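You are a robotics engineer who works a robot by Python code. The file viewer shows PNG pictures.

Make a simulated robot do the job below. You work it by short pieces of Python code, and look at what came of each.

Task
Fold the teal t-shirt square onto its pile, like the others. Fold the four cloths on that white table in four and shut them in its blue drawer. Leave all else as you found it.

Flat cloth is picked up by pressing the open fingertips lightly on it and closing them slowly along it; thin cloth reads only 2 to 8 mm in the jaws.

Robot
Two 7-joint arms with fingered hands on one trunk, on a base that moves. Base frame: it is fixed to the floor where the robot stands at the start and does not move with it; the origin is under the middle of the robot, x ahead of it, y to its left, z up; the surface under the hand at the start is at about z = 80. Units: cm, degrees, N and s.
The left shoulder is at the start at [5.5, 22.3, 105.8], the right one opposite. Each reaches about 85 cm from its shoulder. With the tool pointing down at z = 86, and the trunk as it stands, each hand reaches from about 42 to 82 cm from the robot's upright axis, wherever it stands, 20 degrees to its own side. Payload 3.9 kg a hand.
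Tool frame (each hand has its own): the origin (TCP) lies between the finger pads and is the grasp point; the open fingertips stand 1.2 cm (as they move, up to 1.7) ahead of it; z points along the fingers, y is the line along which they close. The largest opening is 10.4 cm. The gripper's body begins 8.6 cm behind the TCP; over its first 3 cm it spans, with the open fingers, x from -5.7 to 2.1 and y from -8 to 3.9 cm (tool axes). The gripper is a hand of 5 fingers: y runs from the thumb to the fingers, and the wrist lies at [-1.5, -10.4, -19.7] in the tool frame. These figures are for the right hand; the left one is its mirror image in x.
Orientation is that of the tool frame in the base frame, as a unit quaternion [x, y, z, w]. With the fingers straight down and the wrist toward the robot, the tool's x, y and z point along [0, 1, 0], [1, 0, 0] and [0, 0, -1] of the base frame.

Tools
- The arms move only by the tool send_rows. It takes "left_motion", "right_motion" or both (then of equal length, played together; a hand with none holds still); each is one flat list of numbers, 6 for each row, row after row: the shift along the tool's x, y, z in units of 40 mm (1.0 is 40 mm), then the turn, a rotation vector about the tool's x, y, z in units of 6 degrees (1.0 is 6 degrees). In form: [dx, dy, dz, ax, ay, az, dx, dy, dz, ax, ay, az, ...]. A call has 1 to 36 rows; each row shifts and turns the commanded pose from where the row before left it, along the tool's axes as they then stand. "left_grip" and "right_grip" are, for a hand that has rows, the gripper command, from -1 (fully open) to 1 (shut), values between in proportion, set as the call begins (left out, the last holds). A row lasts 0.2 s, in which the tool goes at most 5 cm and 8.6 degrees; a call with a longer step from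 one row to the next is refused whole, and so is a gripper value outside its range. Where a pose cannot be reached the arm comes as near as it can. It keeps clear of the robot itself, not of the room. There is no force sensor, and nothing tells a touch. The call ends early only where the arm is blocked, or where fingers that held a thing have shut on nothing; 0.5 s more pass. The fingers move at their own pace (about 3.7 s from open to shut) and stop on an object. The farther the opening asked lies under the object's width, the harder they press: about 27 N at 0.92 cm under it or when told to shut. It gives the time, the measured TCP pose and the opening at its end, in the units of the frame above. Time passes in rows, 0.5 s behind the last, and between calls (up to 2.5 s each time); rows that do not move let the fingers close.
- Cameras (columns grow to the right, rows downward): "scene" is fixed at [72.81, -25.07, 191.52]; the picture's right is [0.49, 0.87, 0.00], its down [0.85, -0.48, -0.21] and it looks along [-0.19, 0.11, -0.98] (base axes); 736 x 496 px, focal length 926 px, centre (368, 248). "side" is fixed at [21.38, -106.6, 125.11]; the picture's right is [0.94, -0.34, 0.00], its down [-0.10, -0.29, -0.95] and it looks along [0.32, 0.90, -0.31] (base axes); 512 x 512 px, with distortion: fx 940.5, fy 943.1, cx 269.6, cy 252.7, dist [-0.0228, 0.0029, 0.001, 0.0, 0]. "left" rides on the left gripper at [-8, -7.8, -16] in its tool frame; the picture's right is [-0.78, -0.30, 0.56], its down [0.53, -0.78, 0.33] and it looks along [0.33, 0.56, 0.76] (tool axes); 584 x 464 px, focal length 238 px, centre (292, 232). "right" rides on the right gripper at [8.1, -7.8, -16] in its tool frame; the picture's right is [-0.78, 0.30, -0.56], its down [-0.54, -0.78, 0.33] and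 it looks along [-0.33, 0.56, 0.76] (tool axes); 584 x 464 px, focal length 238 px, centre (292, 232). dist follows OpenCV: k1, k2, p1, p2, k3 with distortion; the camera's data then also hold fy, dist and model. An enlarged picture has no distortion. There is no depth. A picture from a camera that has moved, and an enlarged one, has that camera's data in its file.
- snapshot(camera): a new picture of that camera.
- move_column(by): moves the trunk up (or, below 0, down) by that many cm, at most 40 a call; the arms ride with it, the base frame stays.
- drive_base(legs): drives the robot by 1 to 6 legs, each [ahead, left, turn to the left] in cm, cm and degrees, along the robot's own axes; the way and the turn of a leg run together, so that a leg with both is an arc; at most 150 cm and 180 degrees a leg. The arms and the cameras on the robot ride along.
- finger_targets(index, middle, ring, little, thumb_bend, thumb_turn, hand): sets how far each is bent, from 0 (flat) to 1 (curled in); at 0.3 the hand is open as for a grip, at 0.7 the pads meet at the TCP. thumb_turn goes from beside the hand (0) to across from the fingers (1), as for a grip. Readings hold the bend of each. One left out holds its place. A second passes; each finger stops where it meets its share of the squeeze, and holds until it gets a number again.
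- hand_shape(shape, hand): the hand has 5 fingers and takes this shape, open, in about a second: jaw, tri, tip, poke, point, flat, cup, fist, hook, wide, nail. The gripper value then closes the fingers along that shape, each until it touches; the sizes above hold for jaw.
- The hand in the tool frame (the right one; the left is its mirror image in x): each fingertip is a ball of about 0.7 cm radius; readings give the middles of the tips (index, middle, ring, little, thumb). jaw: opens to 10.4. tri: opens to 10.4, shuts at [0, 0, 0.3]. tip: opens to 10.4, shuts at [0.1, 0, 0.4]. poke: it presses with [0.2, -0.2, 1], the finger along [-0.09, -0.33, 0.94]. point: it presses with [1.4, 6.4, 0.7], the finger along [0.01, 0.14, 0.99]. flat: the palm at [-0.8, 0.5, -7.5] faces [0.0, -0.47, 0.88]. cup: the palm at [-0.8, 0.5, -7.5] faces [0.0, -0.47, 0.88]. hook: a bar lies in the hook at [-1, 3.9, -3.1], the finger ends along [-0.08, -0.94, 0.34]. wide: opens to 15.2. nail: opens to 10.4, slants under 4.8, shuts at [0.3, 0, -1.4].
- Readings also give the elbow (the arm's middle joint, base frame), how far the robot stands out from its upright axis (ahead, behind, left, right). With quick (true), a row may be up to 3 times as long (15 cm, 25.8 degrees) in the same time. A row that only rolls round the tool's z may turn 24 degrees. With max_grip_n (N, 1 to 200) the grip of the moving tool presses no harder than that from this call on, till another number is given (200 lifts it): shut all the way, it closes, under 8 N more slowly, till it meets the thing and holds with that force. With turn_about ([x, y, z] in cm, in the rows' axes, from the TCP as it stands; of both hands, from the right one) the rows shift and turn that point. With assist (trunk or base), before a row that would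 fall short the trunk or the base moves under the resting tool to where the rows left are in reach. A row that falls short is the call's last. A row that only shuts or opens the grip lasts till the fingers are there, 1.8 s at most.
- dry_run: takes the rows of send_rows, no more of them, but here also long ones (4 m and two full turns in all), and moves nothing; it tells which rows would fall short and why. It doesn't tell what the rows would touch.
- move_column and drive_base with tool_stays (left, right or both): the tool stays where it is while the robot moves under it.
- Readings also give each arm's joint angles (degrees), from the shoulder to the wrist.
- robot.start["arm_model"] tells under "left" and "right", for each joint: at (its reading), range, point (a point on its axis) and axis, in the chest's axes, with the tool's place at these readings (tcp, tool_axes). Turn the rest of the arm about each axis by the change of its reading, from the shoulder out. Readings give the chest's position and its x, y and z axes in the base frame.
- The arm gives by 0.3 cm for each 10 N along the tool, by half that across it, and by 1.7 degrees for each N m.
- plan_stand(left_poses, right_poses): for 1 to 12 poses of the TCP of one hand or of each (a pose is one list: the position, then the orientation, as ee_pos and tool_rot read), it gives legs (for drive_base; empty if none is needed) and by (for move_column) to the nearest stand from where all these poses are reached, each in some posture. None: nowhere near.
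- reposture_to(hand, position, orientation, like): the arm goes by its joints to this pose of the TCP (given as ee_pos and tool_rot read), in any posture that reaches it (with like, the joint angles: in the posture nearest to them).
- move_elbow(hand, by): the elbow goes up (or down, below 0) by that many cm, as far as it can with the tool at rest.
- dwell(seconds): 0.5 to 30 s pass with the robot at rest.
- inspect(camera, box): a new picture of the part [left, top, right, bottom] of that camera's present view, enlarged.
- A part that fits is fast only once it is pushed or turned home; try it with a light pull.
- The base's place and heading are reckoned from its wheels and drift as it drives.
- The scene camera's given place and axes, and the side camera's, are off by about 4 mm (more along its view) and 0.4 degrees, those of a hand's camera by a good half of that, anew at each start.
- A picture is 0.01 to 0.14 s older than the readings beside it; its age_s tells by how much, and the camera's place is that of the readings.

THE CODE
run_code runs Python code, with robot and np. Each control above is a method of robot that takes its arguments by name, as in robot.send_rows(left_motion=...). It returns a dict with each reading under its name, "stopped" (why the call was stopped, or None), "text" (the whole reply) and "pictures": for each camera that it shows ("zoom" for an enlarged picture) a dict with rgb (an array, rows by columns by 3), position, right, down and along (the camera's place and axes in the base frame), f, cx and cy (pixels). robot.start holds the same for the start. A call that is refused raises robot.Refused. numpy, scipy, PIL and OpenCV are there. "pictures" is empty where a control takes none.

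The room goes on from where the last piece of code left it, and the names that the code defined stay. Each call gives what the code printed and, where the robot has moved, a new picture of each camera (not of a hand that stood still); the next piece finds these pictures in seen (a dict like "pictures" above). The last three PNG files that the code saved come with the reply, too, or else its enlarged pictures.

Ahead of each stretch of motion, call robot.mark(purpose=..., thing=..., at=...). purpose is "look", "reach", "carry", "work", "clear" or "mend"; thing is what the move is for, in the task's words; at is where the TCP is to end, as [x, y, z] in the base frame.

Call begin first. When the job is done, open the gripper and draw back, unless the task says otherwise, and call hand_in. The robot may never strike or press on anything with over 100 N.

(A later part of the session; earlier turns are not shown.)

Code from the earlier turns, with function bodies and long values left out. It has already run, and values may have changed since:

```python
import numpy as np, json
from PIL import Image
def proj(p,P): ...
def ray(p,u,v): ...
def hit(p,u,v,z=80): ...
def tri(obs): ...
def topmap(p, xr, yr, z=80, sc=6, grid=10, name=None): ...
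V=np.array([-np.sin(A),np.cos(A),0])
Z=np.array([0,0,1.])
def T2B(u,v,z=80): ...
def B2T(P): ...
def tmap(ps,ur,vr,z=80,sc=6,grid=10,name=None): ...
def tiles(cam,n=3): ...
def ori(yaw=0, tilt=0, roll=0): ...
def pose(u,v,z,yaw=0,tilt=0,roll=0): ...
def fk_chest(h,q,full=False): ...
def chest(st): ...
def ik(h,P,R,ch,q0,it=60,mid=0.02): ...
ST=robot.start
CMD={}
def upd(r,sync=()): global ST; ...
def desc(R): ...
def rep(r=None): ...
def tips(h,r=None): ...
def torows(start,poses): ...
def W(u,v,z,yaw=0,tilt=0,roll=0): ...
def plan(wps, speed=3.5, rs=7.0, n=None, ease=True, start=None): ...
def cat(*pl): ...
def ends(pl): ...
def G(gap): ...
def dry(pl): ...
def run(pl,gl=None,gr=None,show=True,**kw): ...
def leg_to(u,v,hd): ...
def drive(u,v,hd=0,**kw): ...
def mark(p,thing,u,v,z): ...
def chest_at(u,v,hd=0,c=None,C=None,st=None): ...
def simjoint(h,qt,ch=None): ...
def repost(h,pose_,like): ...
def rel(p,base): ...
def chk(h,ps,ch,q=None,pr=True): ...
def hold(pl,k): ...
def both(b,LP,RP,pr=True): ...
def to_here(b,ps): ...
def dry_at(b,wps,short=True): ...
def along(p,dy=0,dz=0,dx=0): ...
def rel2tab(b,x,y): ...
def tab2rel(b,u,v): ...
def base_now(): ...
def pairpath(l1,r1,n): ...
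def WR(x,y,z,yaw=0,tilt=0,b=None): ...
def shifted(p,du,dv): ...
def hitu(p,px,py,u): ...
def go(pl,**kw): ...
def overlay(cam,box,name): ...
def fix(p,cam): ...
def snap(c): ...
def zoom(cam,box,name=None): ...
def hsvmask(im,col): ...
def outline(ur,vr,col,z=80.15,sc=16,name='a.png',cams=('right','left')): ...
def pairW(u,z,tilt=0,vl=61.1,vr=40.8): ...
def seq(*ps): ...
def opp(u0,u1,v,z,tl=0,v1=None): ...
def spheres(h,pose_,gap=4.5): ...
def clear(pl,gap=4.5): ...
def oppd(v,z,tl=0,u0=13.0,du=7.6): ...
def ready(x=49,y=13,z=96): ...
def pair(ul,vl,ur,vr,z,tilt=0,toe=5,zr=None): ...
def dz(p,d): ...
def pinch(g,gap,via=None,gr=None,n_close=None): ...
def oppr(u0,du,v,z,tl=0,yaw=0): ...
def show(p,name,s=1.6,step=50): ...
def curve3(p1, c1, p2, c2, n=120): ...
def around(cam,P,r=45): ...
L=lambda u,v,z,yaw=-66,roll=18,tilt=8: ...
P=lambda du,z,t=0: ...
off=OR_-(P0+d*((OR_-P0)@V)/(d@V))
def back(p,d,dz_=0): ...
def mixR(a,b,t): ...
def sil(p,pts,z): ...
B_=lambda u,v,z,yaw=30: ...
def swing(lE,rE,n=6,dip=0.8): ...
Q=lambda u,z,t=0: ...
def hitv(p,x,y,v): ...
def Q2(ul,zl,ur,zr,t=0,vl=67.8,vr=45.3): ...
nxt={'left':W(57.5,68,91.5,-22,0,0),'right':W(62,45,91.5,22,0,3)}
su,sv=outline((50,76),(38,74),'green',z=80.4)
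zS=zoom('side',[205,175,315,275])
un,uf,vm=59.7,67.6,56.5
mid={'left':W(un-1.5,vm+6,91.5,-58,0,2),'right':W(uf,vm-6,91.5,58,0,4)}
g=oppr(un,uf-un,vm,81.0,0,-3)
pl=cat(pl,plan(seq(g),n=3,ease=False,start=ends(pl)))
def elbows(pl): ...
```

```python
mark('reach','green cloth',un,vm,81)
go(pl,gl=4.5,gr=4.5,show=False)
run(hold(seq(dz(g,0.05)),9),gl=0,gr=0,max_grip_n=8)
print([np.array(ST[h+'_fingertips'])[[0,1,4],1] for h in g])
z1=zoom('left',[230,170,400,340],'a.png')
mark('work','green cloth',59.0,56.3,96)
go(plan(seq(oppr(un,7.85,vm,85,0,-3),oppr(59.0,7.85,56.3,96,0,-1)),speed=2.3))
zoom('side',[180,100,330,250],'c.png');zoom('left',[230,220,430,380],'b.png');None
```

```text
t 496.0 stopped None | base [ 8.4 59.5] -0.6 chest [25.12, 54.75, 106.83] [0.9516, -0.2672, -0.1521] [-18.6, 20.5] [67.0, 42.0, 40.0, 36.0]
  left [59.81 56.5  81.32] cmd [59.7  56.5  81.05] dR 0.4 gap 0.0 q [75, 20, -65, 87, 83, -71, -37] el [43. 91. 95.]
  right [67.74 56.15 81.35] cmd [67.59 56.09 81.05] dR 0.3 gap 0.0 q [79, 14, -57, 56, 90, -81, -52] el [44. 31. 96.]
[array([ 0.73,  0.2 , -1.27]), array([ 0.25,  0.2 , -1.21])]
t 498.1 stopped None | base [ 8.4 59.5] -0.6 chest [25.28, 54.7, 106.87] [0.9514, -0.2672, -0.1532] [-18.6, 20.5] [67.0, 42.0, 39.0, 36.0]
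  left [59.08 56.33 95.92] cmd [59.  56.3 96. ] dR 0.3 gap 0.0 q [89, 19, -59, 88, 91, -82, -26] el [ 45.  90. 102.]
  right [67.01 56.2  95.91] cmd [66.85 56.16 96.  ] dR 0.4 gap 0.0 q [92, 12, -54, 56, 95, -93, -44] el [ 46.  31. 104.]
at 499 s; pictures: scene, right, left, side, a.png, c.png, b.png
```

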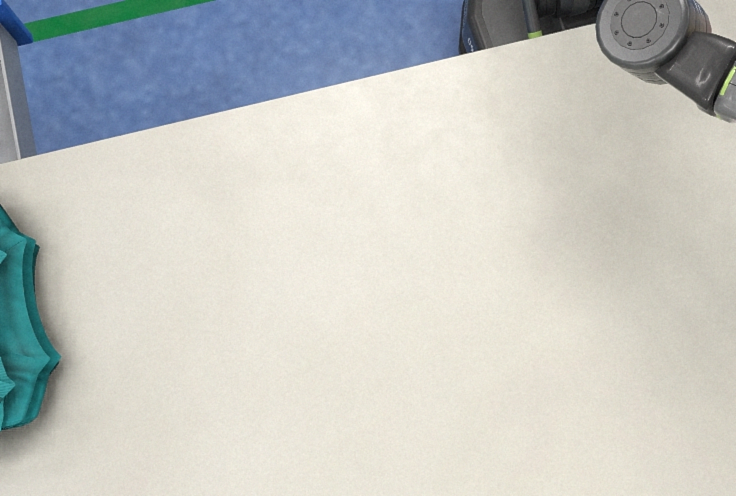

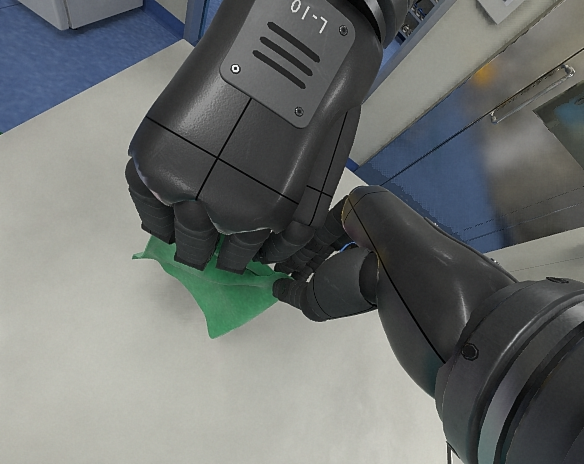

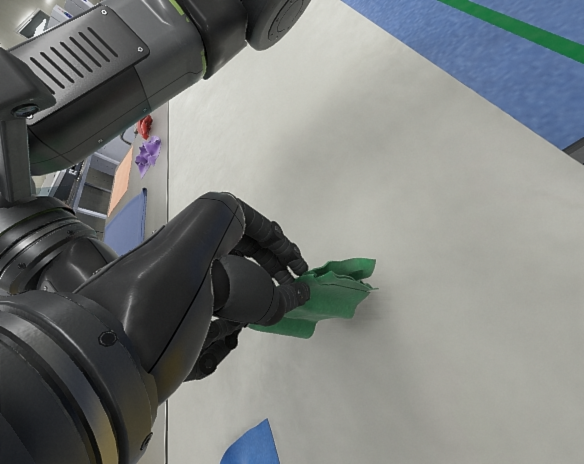

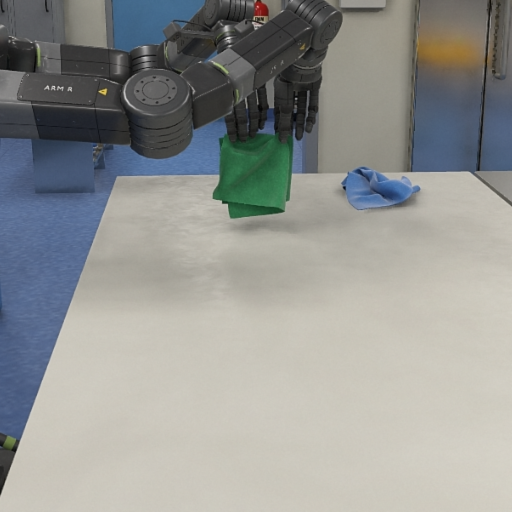

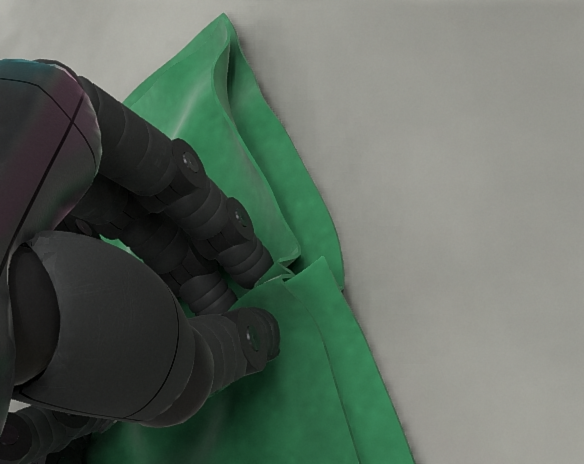

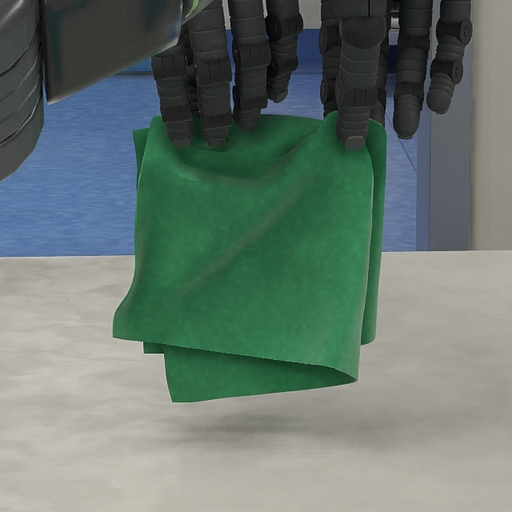

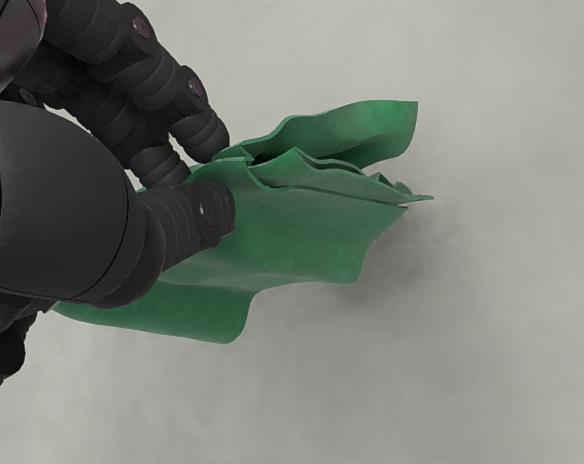

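```python
mark('mend','green cloth',59,56.3,95.3)
run(hold({'left':[CMD['left']]},6),gl=2.5)
zS=zoom('side',[195,110,315,230]);show(zS,'c.png');zL=zoom('left',[240,230,420,373]);show(zL,'b.png')
```

```text
t 500.8 stopped None | base [ 8.4 59.5] -0.6 chest [25.28, 54.69, 106.88] [0.9514, -0.2672, -0.1532] [-18.6, 20.5] [67.0, 42.0, 39.0, 36.0]
  left [59.07 56.34 95.9 ] cmd [59.  56.3 96. ] dR 0.3 gap 2.57 q [89, 19, -59, 88, 91, -82, -26] el [ 45.  90. 102.]
  right [67.02 56.2  95.88] cmd [66.85 56.16 96.  ] dR 0.4 gap 0.0 q [92, 12, -54, 56, 95, -93, -44] el [ 46.  31. 104.]
at 501 s; pictures: scene, left, side, c.png, b.png
```

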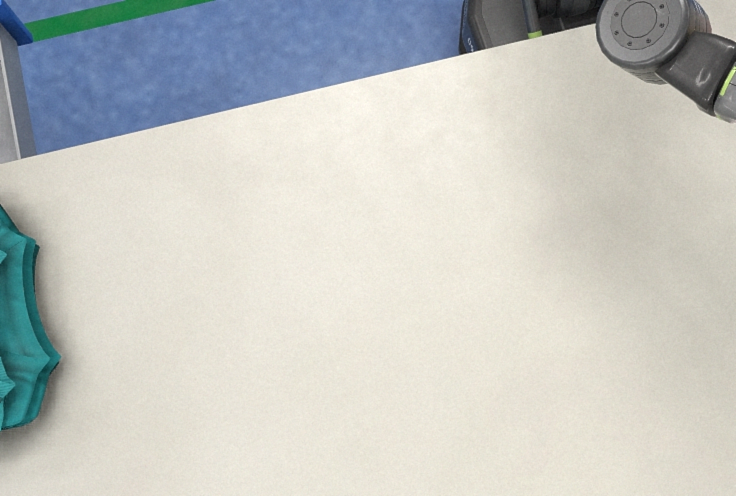

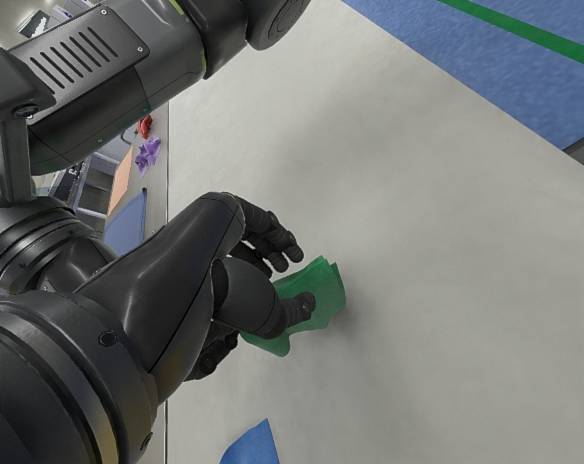

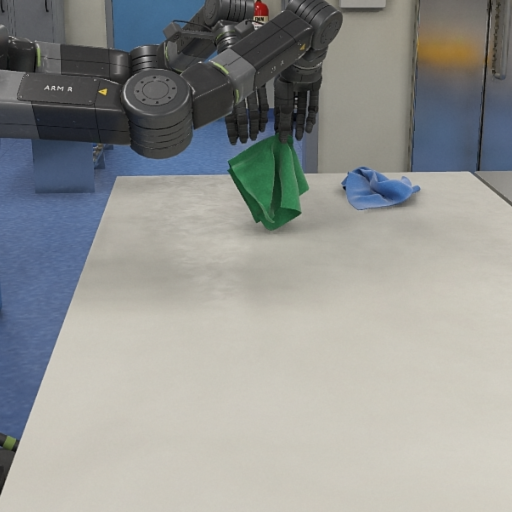

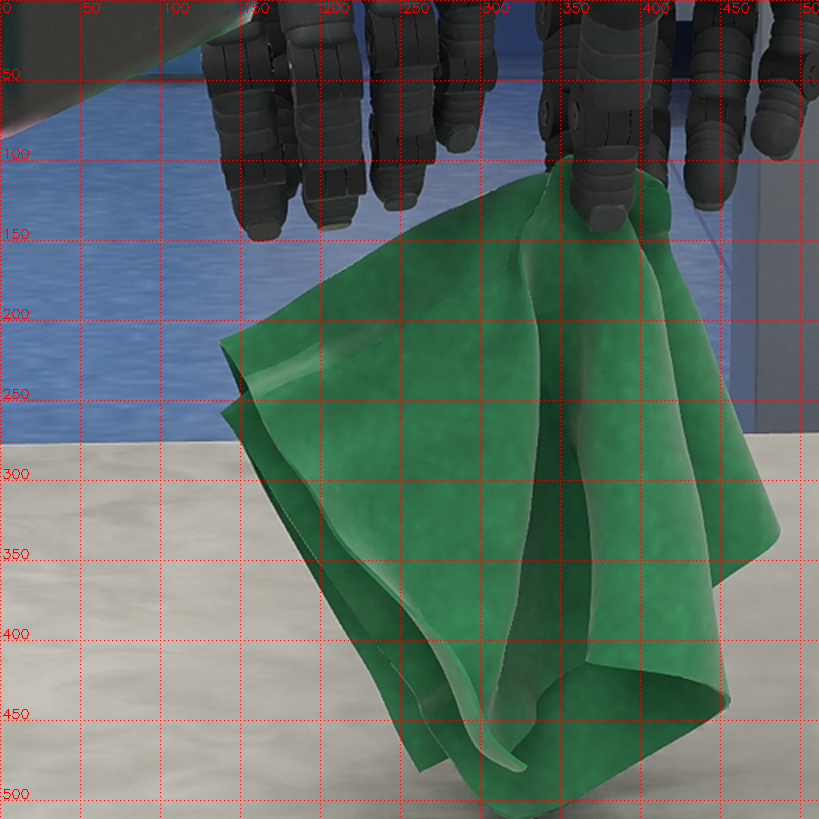

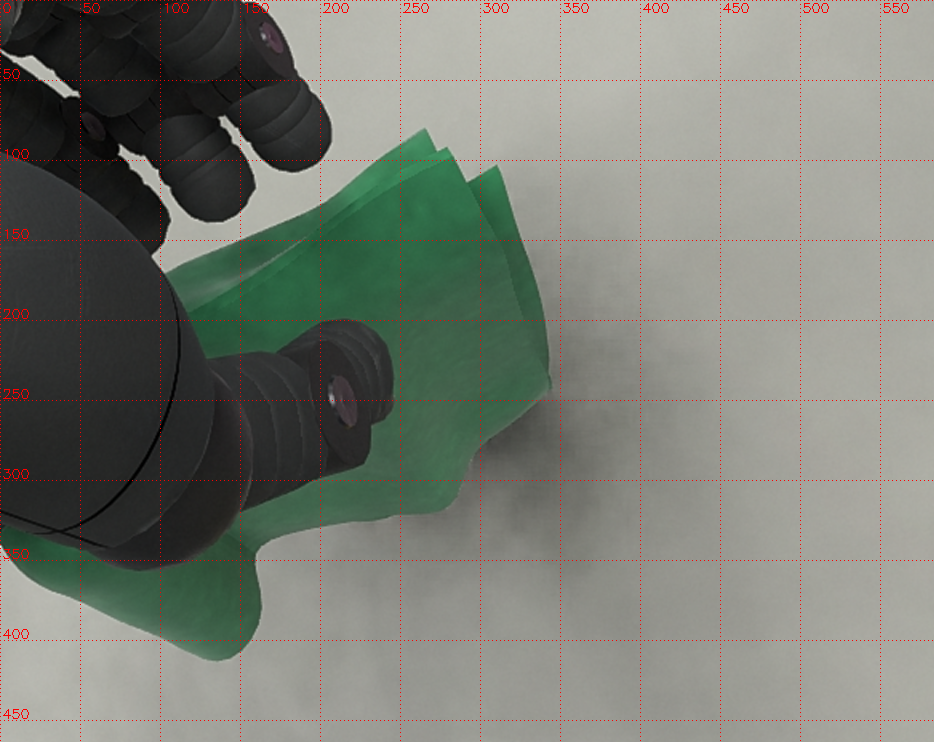

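```python
zS2=dict(zS);zS2['position']=zS['position']+off
pts={}
for nm,a,b_ in[('outer peak',(265,80),(138,213)),('outer peak2',(279,92),(155,243)),('inner fold',(310,103),(138,258)),('left corner',(344,242),(263,482))]:
    X,e=tri([(zL,*a),(zS2,*b_)]);pts[nm]=B2T(X);print(nm,B2T(X).round(2),e)
print(tips('left'));print(proj(zS2,[T2B(*t) for t in tips('left')])[0].round())
zR=zoom('right',[140,220,330,371]);show(zR,'a.png')
```

```text
outer peak [57.58 53.84 92.21] [np.float64(0.02), np.float64(0.02)]
outer peak2 [58.04 53.77 90.98] [np.float64(0.2), np.float64(0.2)]
inner fold [57.47 54.34 90.3 ] [np.float64(0.12), np.float64(0.12)]
left corner [62.39 55.88 80.75] [np.float64(0.1), np.float64(0.1)]
[[58.45 54.33 95.41]
 [60.21 54.31 95.68]
 [61.78 54.26 96.15]
 [63.19 54.11 97.44]
 [59.17 58.43 95.6 ]]
[[159. 128.]
 [205. 120.]
 [246. 108.]
 [283.  75.]
 [173. 103.]]
at 501 s; pictures: a.png
```

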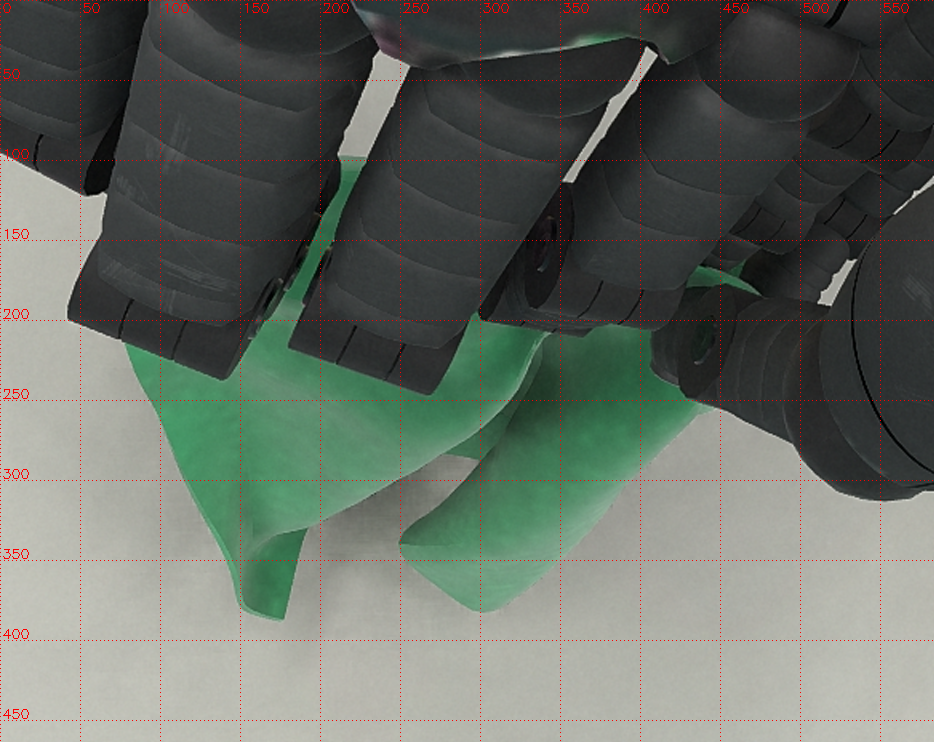

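```python
gN=W(60.0,54.8,91.15,-79,0,32)
pl=plan({'left':[W(58.2,54.6,94.9,-81,0,25),gN]},speed=1.8)
print(clear(pl,3.5))
go(pl,gl=3.8)
zS=zoom('side',[195,110,315,240]);zL=zoom('left',[240,210,420,353]);zR=zoom('right',[110,200,330,375])
Image.fromarray(zS['rgb']).save('c.png');Image.fromarray(np.hstack([zL['rgb'],zR['rgb']])).save('b.png')
```

```text
[1.6 2.4 3.  3.4 3.  2.3 2.1]
t 503.0 stopped None | base [ 8.4 59.5] -0.6 chest [25.29, 54.7, 106.81] [0.9513, -0.2671, -0.1539] [-18.6, 20.5] [67.0, 42.0, 40.0, 36.0]
  left [60.03 54.87 91.08] cmd [60.   54.8  91.15] dR 0.5 gap 3.76 q [86, 22, -71, 110, 53, -70, -5] el [ 44.  92. 100.]
  right [67.01 56.22 95.89] cmd [66.85 56.16 96.  ] dR 0.4 gap 0.0 q [92, 12, -54, 56, 95, -93, -44] el [ 46.  31. 104.]
at 503 s; pictures: scene, left, side, c.png, b.png
```

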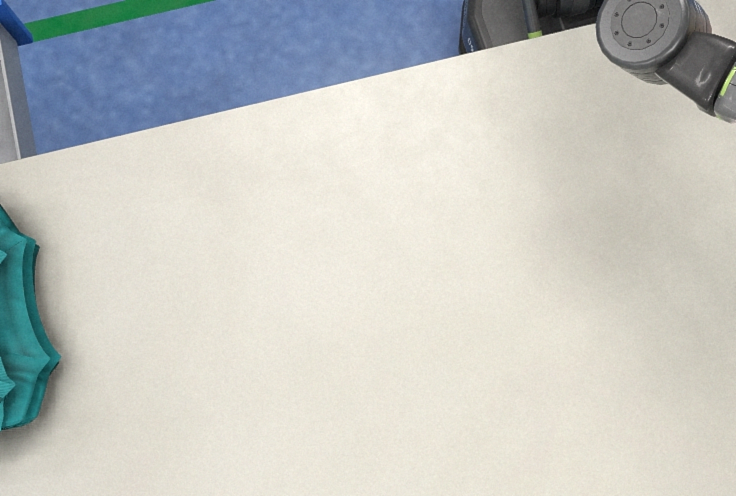

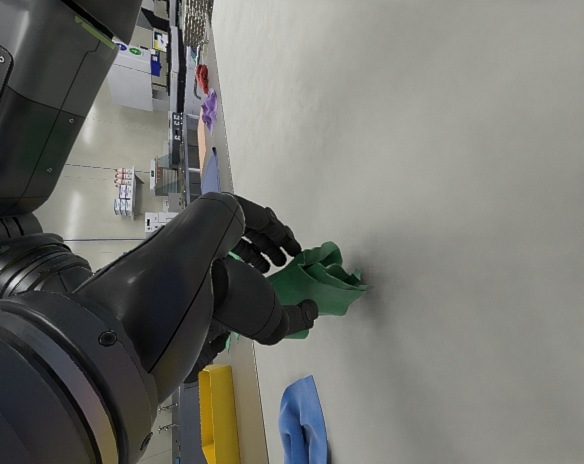

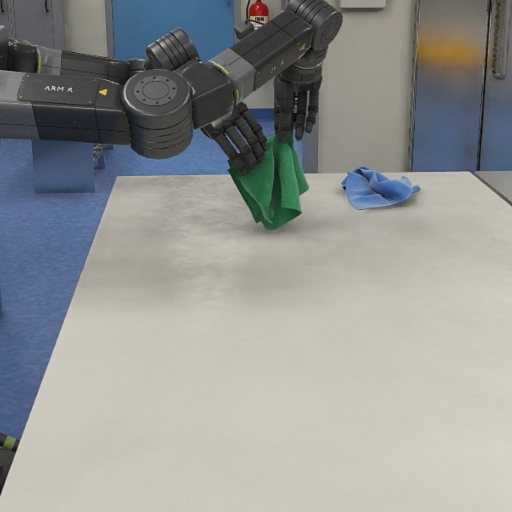

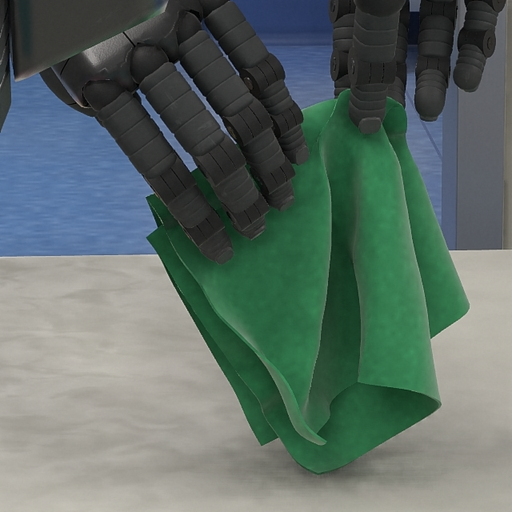

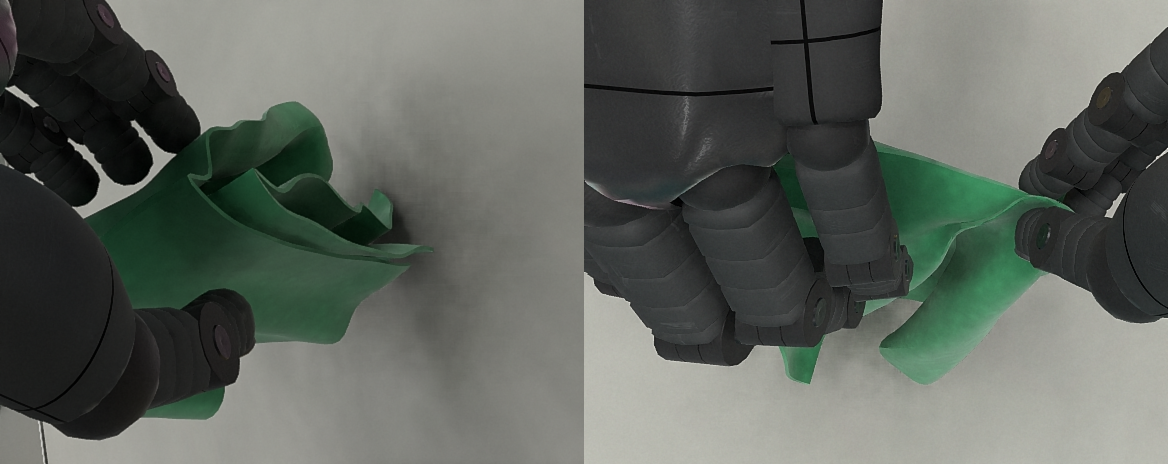

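```python
run(hold({'left':[W(60.0,54.6,91.15,-79,0,32)]},7),gl=0,max_grip_n=8,show=False)
pl=plan({'left':[W(59.1,55.4,93.1,-85,0,19),W(58.7,56.3,95.0,-91,0,5)]},speed=1.5,rs=5)
print(clear(pl,0))
go(pl)
zS=zoom('side',[195,110,315,230]);show(zS,'c.png');zL=zoom('left',[240,220,420,363]);show(zL,'b.png')
```

```text
[2.4 2.4 2.3 2.3 2.2 1.9 1.7 1.6]
t 507.5 stopped None | base [ 8.4 59.5] -0.6 chest [25.3, 54.69, 106.81] [0.9513, -0.2671, -0.154] [-18.6, 20.5] [67.0, 42.0, 39.0, 36.0]
  left [58.73 56.34 94.93] cmd [58.7 56.3 95. ] dR 0.2 gap 0.0 q [89, 20, -61, 90, 91, -80, -26] el [ 45.  91. 102.]
  right [67.   56.21 95.89] cmd [66.85 56.16 96.  ] dR 0.4 gap 0.0 q [92, 12, -54, 56, 95, -93, -44] el [ 46.  31. 104.]
at 508 s; pictures: scene, left, side, c.png, b.png
```

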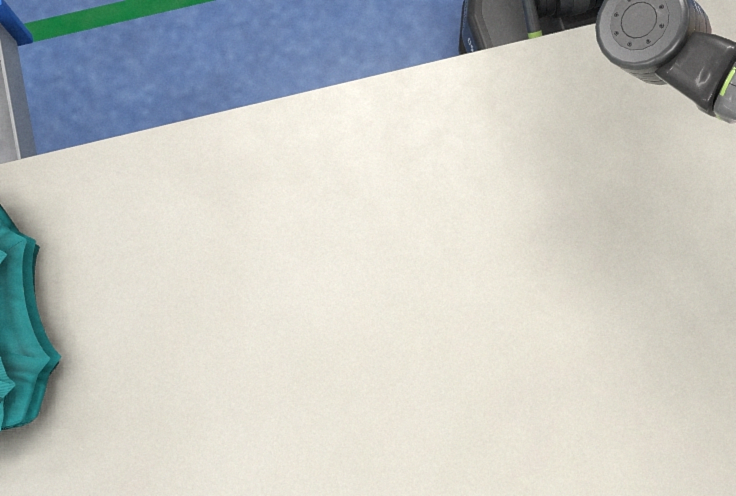

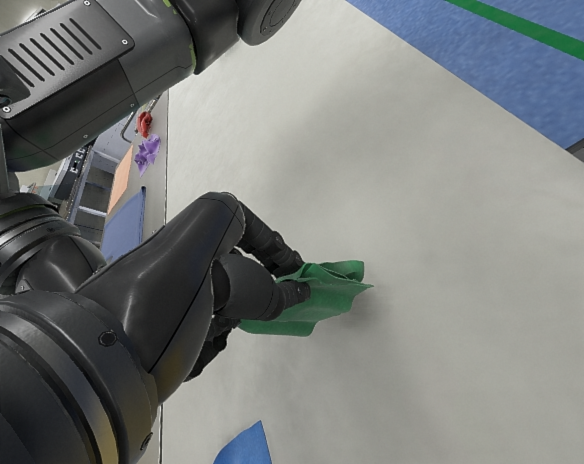

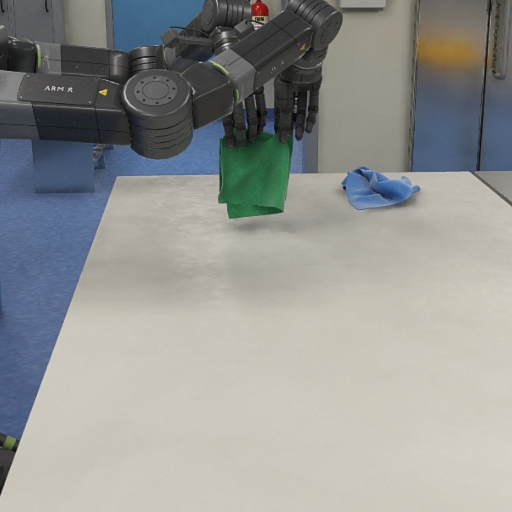

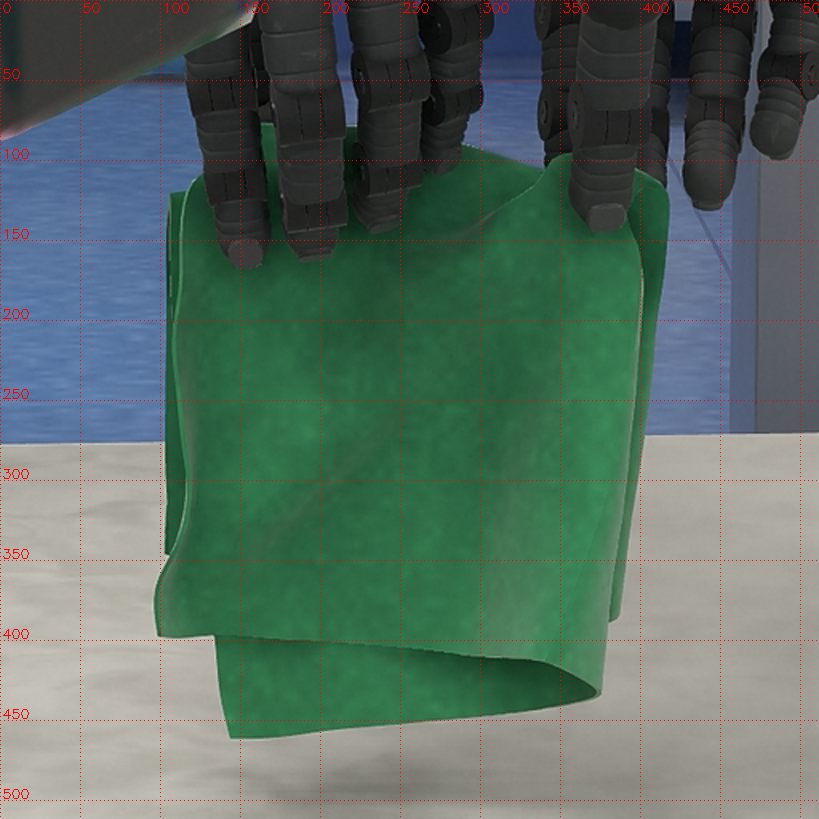

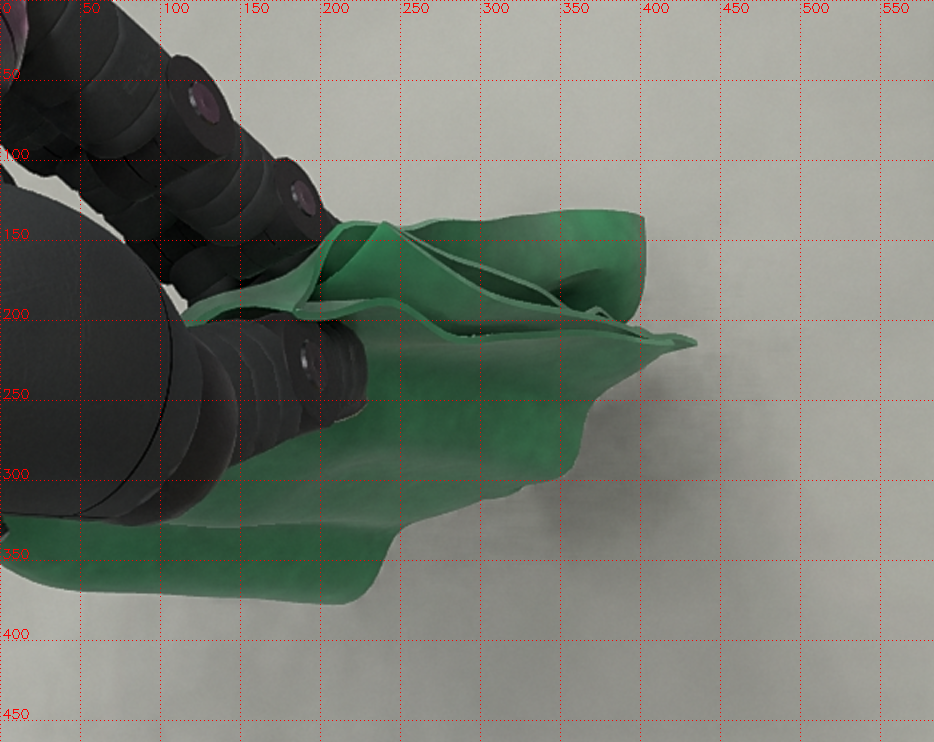

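```python
mark('carry','green cloth',13,-65,95)
drive(-37.3,-62,0)
a=tmap([snap('left')],(-5,40),(-92,-40),z=61.8,sc=11,grid=5)
b=tmap([snap('right')],(-5,40),(-92,-40),z=61.8,sc=11,grid=5)
Image.fromarray(np.hstack([a,b])).save('a.png')
```

```text
t 514.9 stopped None | base [-38.3 -62.9] -0.9 chest [-51.93, -51.21, 106.81] [0.9497, -0.2726, -0.1542] [-18.6, 20.6] [67.0, 42.0, 39.0, 36.0]
  left [ 11.96 -66.41  94.91] cmd [ 11.96 -66.41  94.91] dR 0.0 gap 0.0 q [89, 20, -61, 89, 92, -80, -26] el [ -2. -32. 102.]
  right [ 20.25 -66.58  95.83] cmd [ 20.25 -66.58  95.83] dR 0.0 gap 0.0 q [92, 12, -54, 56, 95, -93, -44] el [ -1. -91. 104.]
at 515 s; pictures: scene, right, left, side, a.png
```

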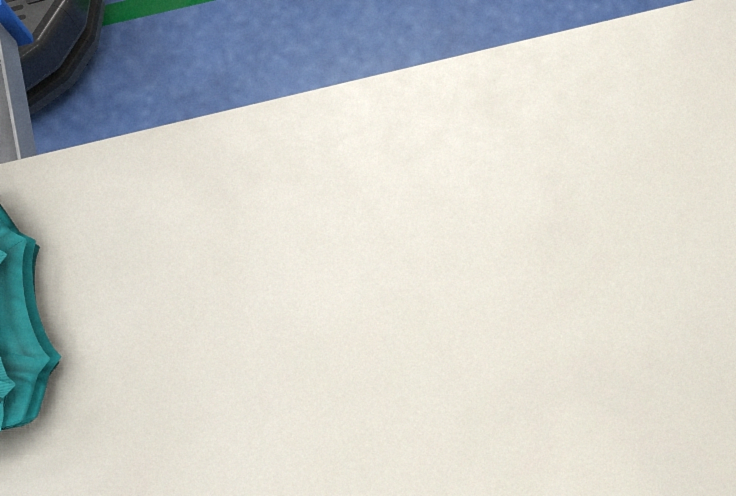

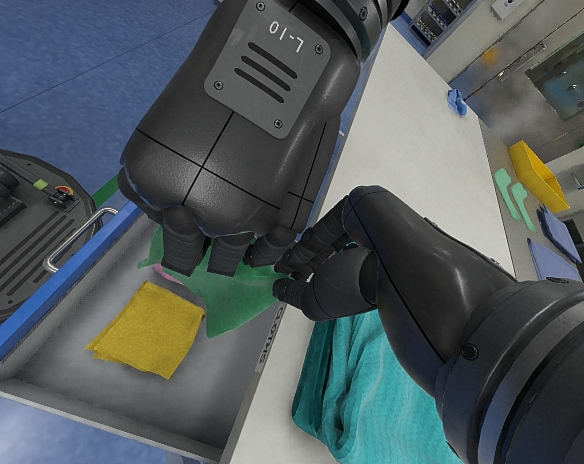

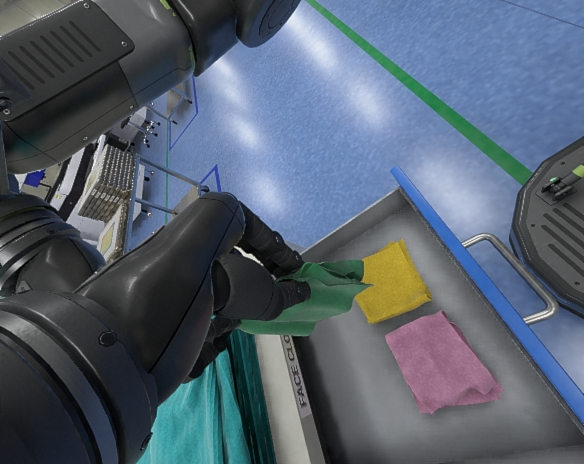

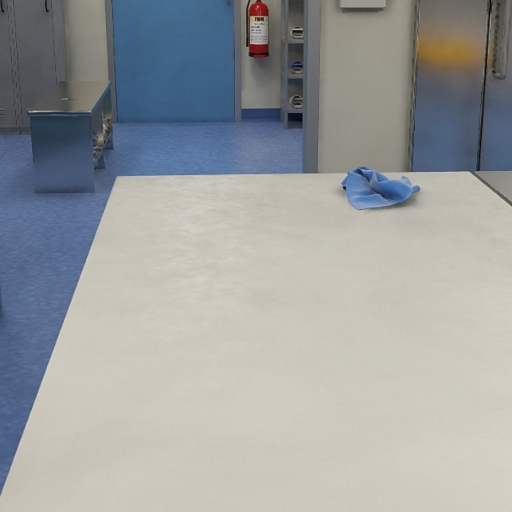

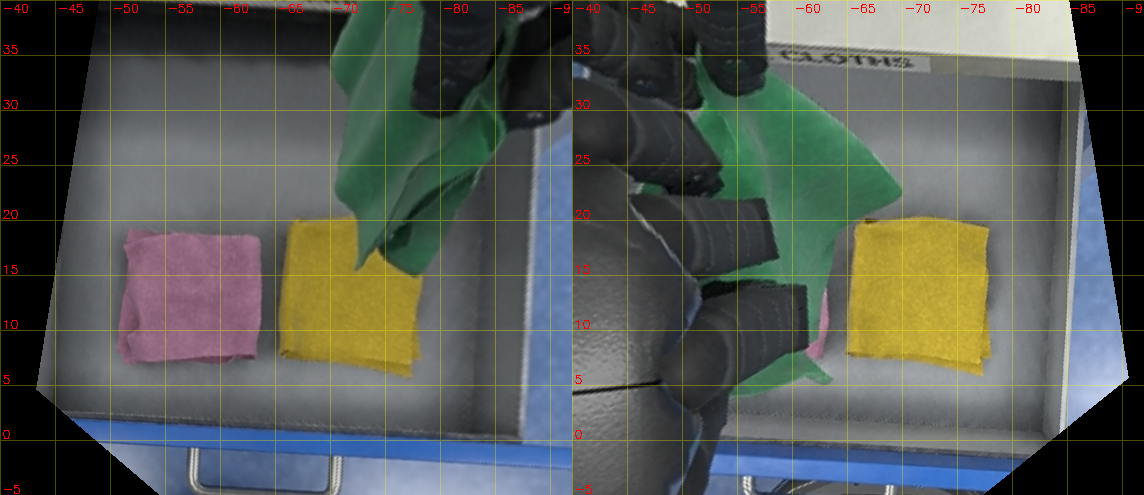

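```python
def oppg(u0,v,z,tl,k,du=8.15,yaw=-2.5,d=1.0):
    o=oppr(u0,du,v,z,tl,yaw);P_,R_=o['right'];o['right']=(P_+d*(np.cos(k*np.pi/2)*Z+np.sin(k*np.pi/2)*V),R_);return o
path=[(-74,88,0,0),(-79.2,80,0,0),(-79.5,75,0,0),(-78.8,73.5,0,0),(-76.6,72,0,.1),(-74,69.9,2,.35),(-70.8,66.9,6,.65),(-68.2,64.5,10,.9)]
pl=plan(seq(*[oppg(9.5,*p) for p in path]),speed=2.2)
print(clear(pl,0).min());mark('carry','green cloth',9.5,-68.2,64.5)
go(pl)
zoom('left',[250,170,370,300],'a.png');zoom('right',[40,230,300,440],'b.png');None
```

```text
1.4
t 519.8 stopped None | base [-38.3 -62.9] -0.9 chest [-52.02, -51.21, 106.85] [0.9499, -0.2727, -0.1529] [-18.6, 20.6] [64.0, 42.0, 40.0, 35.0]
  left [  9.52 -68.24  64.51] cmd [  9.5 -68.2  64.5] dR 0.3 gap 0.0 q [57, 22, -71, 81, 84, -47, -53] el [ -9. -31.  86.]
  right [ 17.61 -67.59  64.67] cmd [ 17.64 -67.57  64.66] dR 0.2 gap 0.0 q [66, 11, -62, 52, 78, -73, -56] el [ -6. -90.  90.]
at 520 s; pictures: scene, right, left, side, a.png, b.png
```

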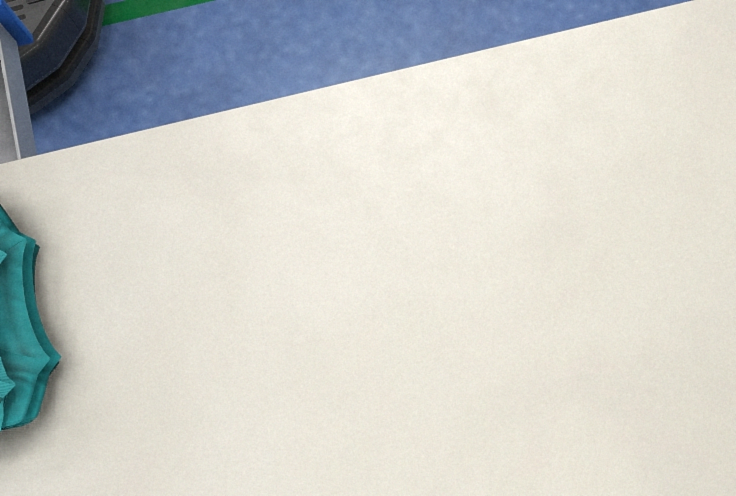

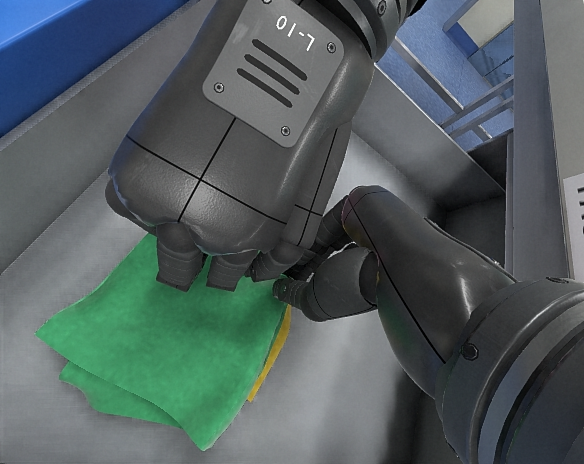

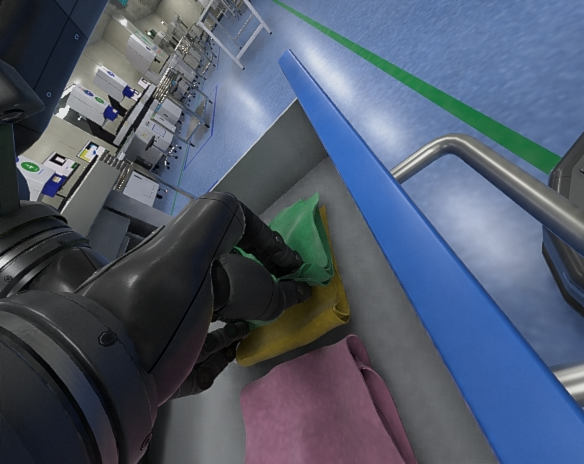

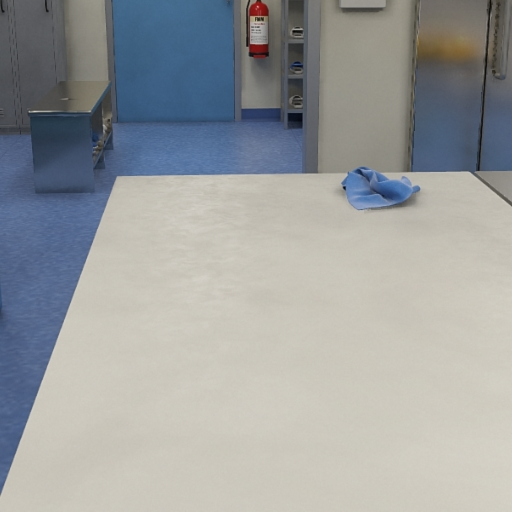

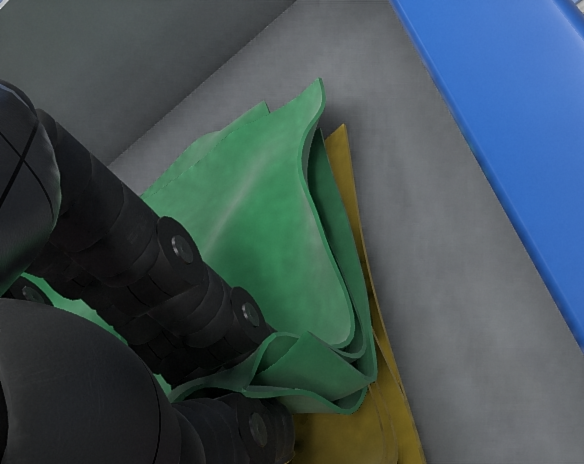

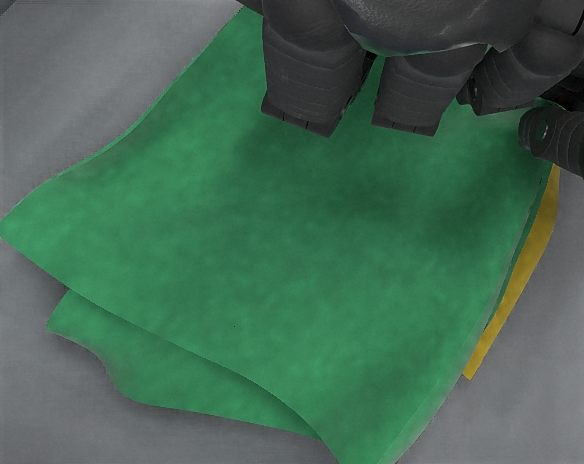

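```python
zL=zoom('left',[285,185,345,250]);zR=zoom('right',[20,290,230,460]);show(zL,'a.png')
pL=snap('left');pR=snap('right')
print('outer right',B2T(tri([(pL,317.5,192.5),(pR,37,333)])[0]).round(1),'inner right',B2T(tri([(pL,302.5,198.5),(pR,61,376)])[0]).round(1))
print('yellow corner',B2T(hit(pL,324.5,205,61.5)).round(1),'lower green',B2T(hit(pL,318,206,62.2)).round(1))
```

```text
outer right [  5.1 -76.8  62.9] inner right [  7.2 -78.7  62.1]
yellow corner [  5.4 -76.3  61.5] lower green [  5.9 -76.   62.2]
at 520 s; pictures: a.png
```

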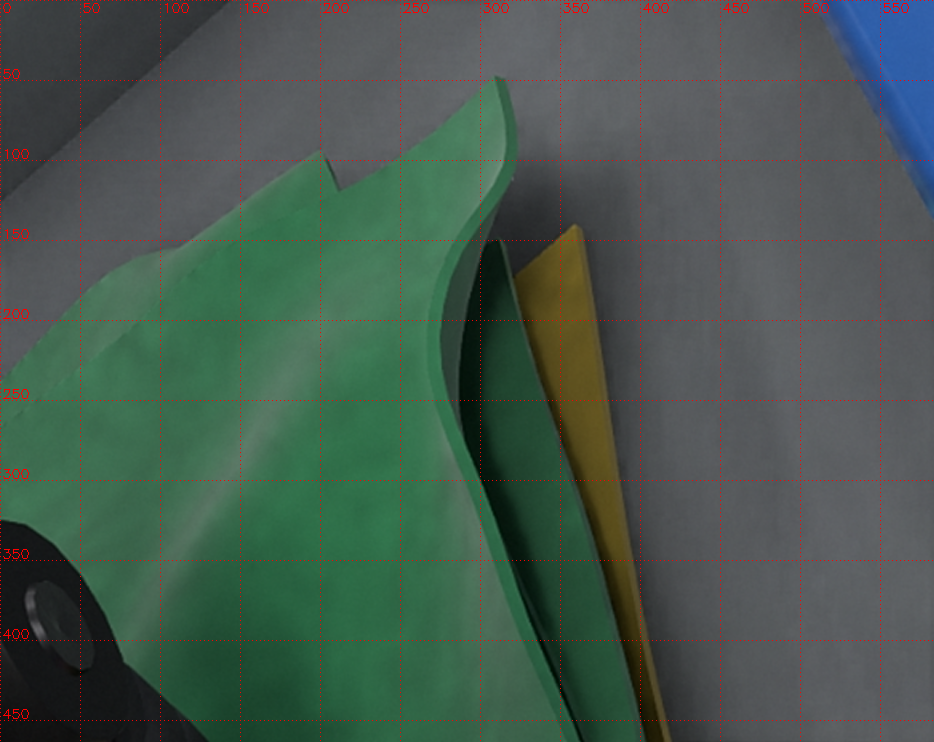

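```python
b=base_now();rd=ready()
mark('clear','green cloth',*B2T(rd['left'][0]))
run(plan(seq(oppg(9.5,-66.6,64.9,10,.9)),n=6,ease=False),gl=3.5,gr=3.5,show=False)
via={'left':W(8,-56,87,-62,0,3),'right':W(15.5,-70.5,87,60,0,4)}
pl=plan(seq(oppg(9.5,-64.2,65.6,8,.9),oppg(9.4,-63.6,69,5,.9),oppr(9.1,8.6,-63.5,78,0,-2),via,rd),speed=3.5,rs=7.5)
print(clear(pl,3.5).min())
go(pl)
a=tmap(tiles('left',2),(-2,30),(-88,-42),z=62.5,sc=12,grid=5)
b=tmap(tiles('right',2),(-2,30),(-88,-42),z=62.5,sc=12,grid=5)
Image.fromarray(np.hstack([a,b])).save('a.png')
```

```text
1.3
t 525.9 stopped None | base [-38.3 -62.9] -0.9 chest [-52.11, -51.2, 106.9] [0.9501, -0.2727, -0.1517] [-18.6, 20.6] [55.0, 42.0, 50.0, 49.0]
  left [ 10.83 -50.74  96.  ] cmd [ 10.86 -50.66  96.  ] dR 0.2 gap 3.46 q [90, 41, -60, 120, 61, -98, 63] el [ -7. -21. 103.]
  right [ 10.26 -76.78  96.08] cmd [ 10.45 -76.66  96.  ] dR 0.2 gap 3.38 q [84, 39, -54, 120, 58, -102, 61] el [  -8. -105.  101.]
at 526 s; pictures: scene, right, left, side, a.png
```

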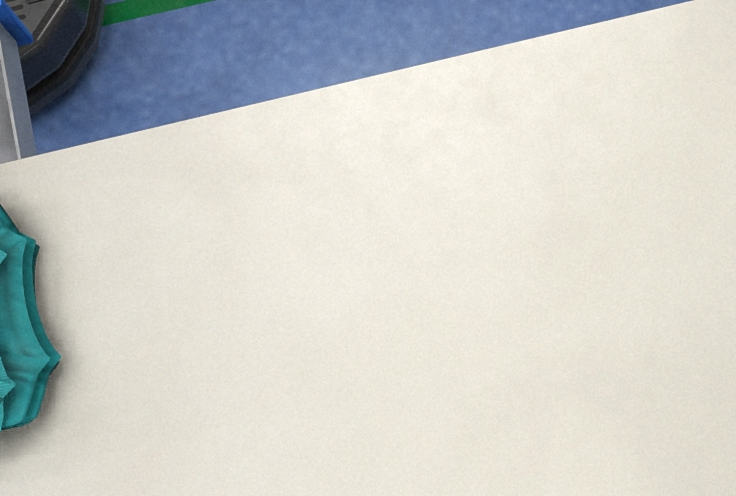

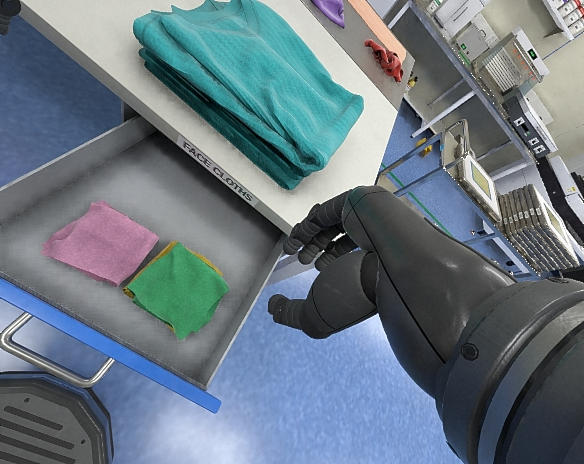

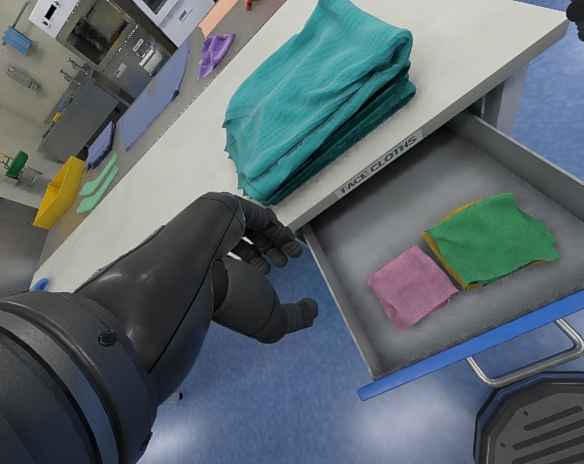

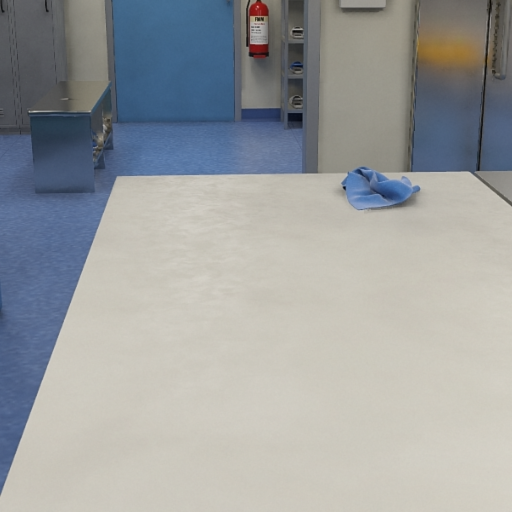

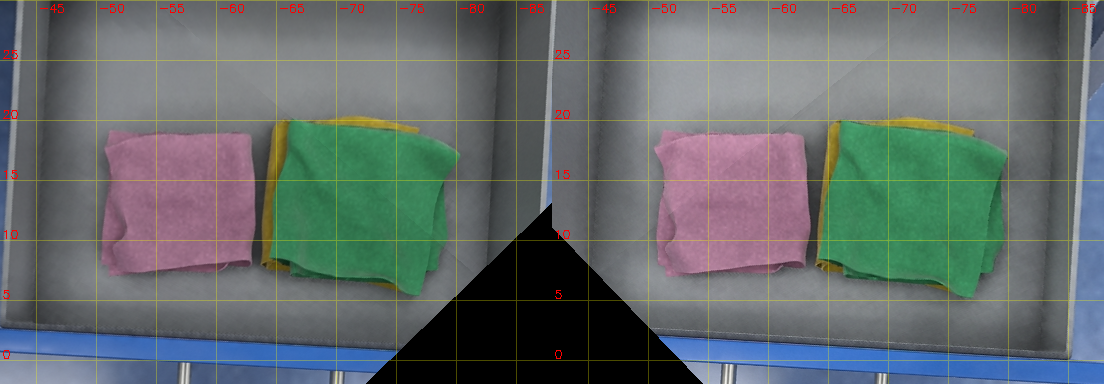

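```python
mark('reach','blue cloth',57,72,96)
drive(8,70,0)
tl_=tiles('left',3);tr_=tiles('right',3)
a=tmap(tl_,(70,104),(56,96),z=81,sc=15,grid=5)
b=tmap(tr_,(70,104),(56,96),z=81,sc=15,grid=5)
Image.fromarray(np.hstack([a,b])).save('a.png')
bL=around('left',(88,75,81),55);bR=around('right',(88,75,81),60);show(bL,'b.png');show(bR,'c.png')
```

```text
t 532.8 stopped None | base [ 8.2 71.4] -0.2 chest [28.48, 66.82, 106.9] [0.9523, -0.2645, -0.1521] [-18.7, 20.5] [55.0, 42.0, 50.0, 49.0]
  left [57.51 84.69 96.03] cmd [57.51 84.69 96.03] dR 0.0 gap 3.46 q [90, 41, -60, 120, 61, -98, 63] el [ 39. 114. 103.]
  right [57.18 58.7  96.06] cmd [57.18 58.7  96.06] dR 0.0 gap 3.38 q [84, 39, -54, 120, 58, -102, 61] el [ 39.  30. 101.]
at 533 s; pictures: scene, right, left, side, a.png, b.png, c.png
```

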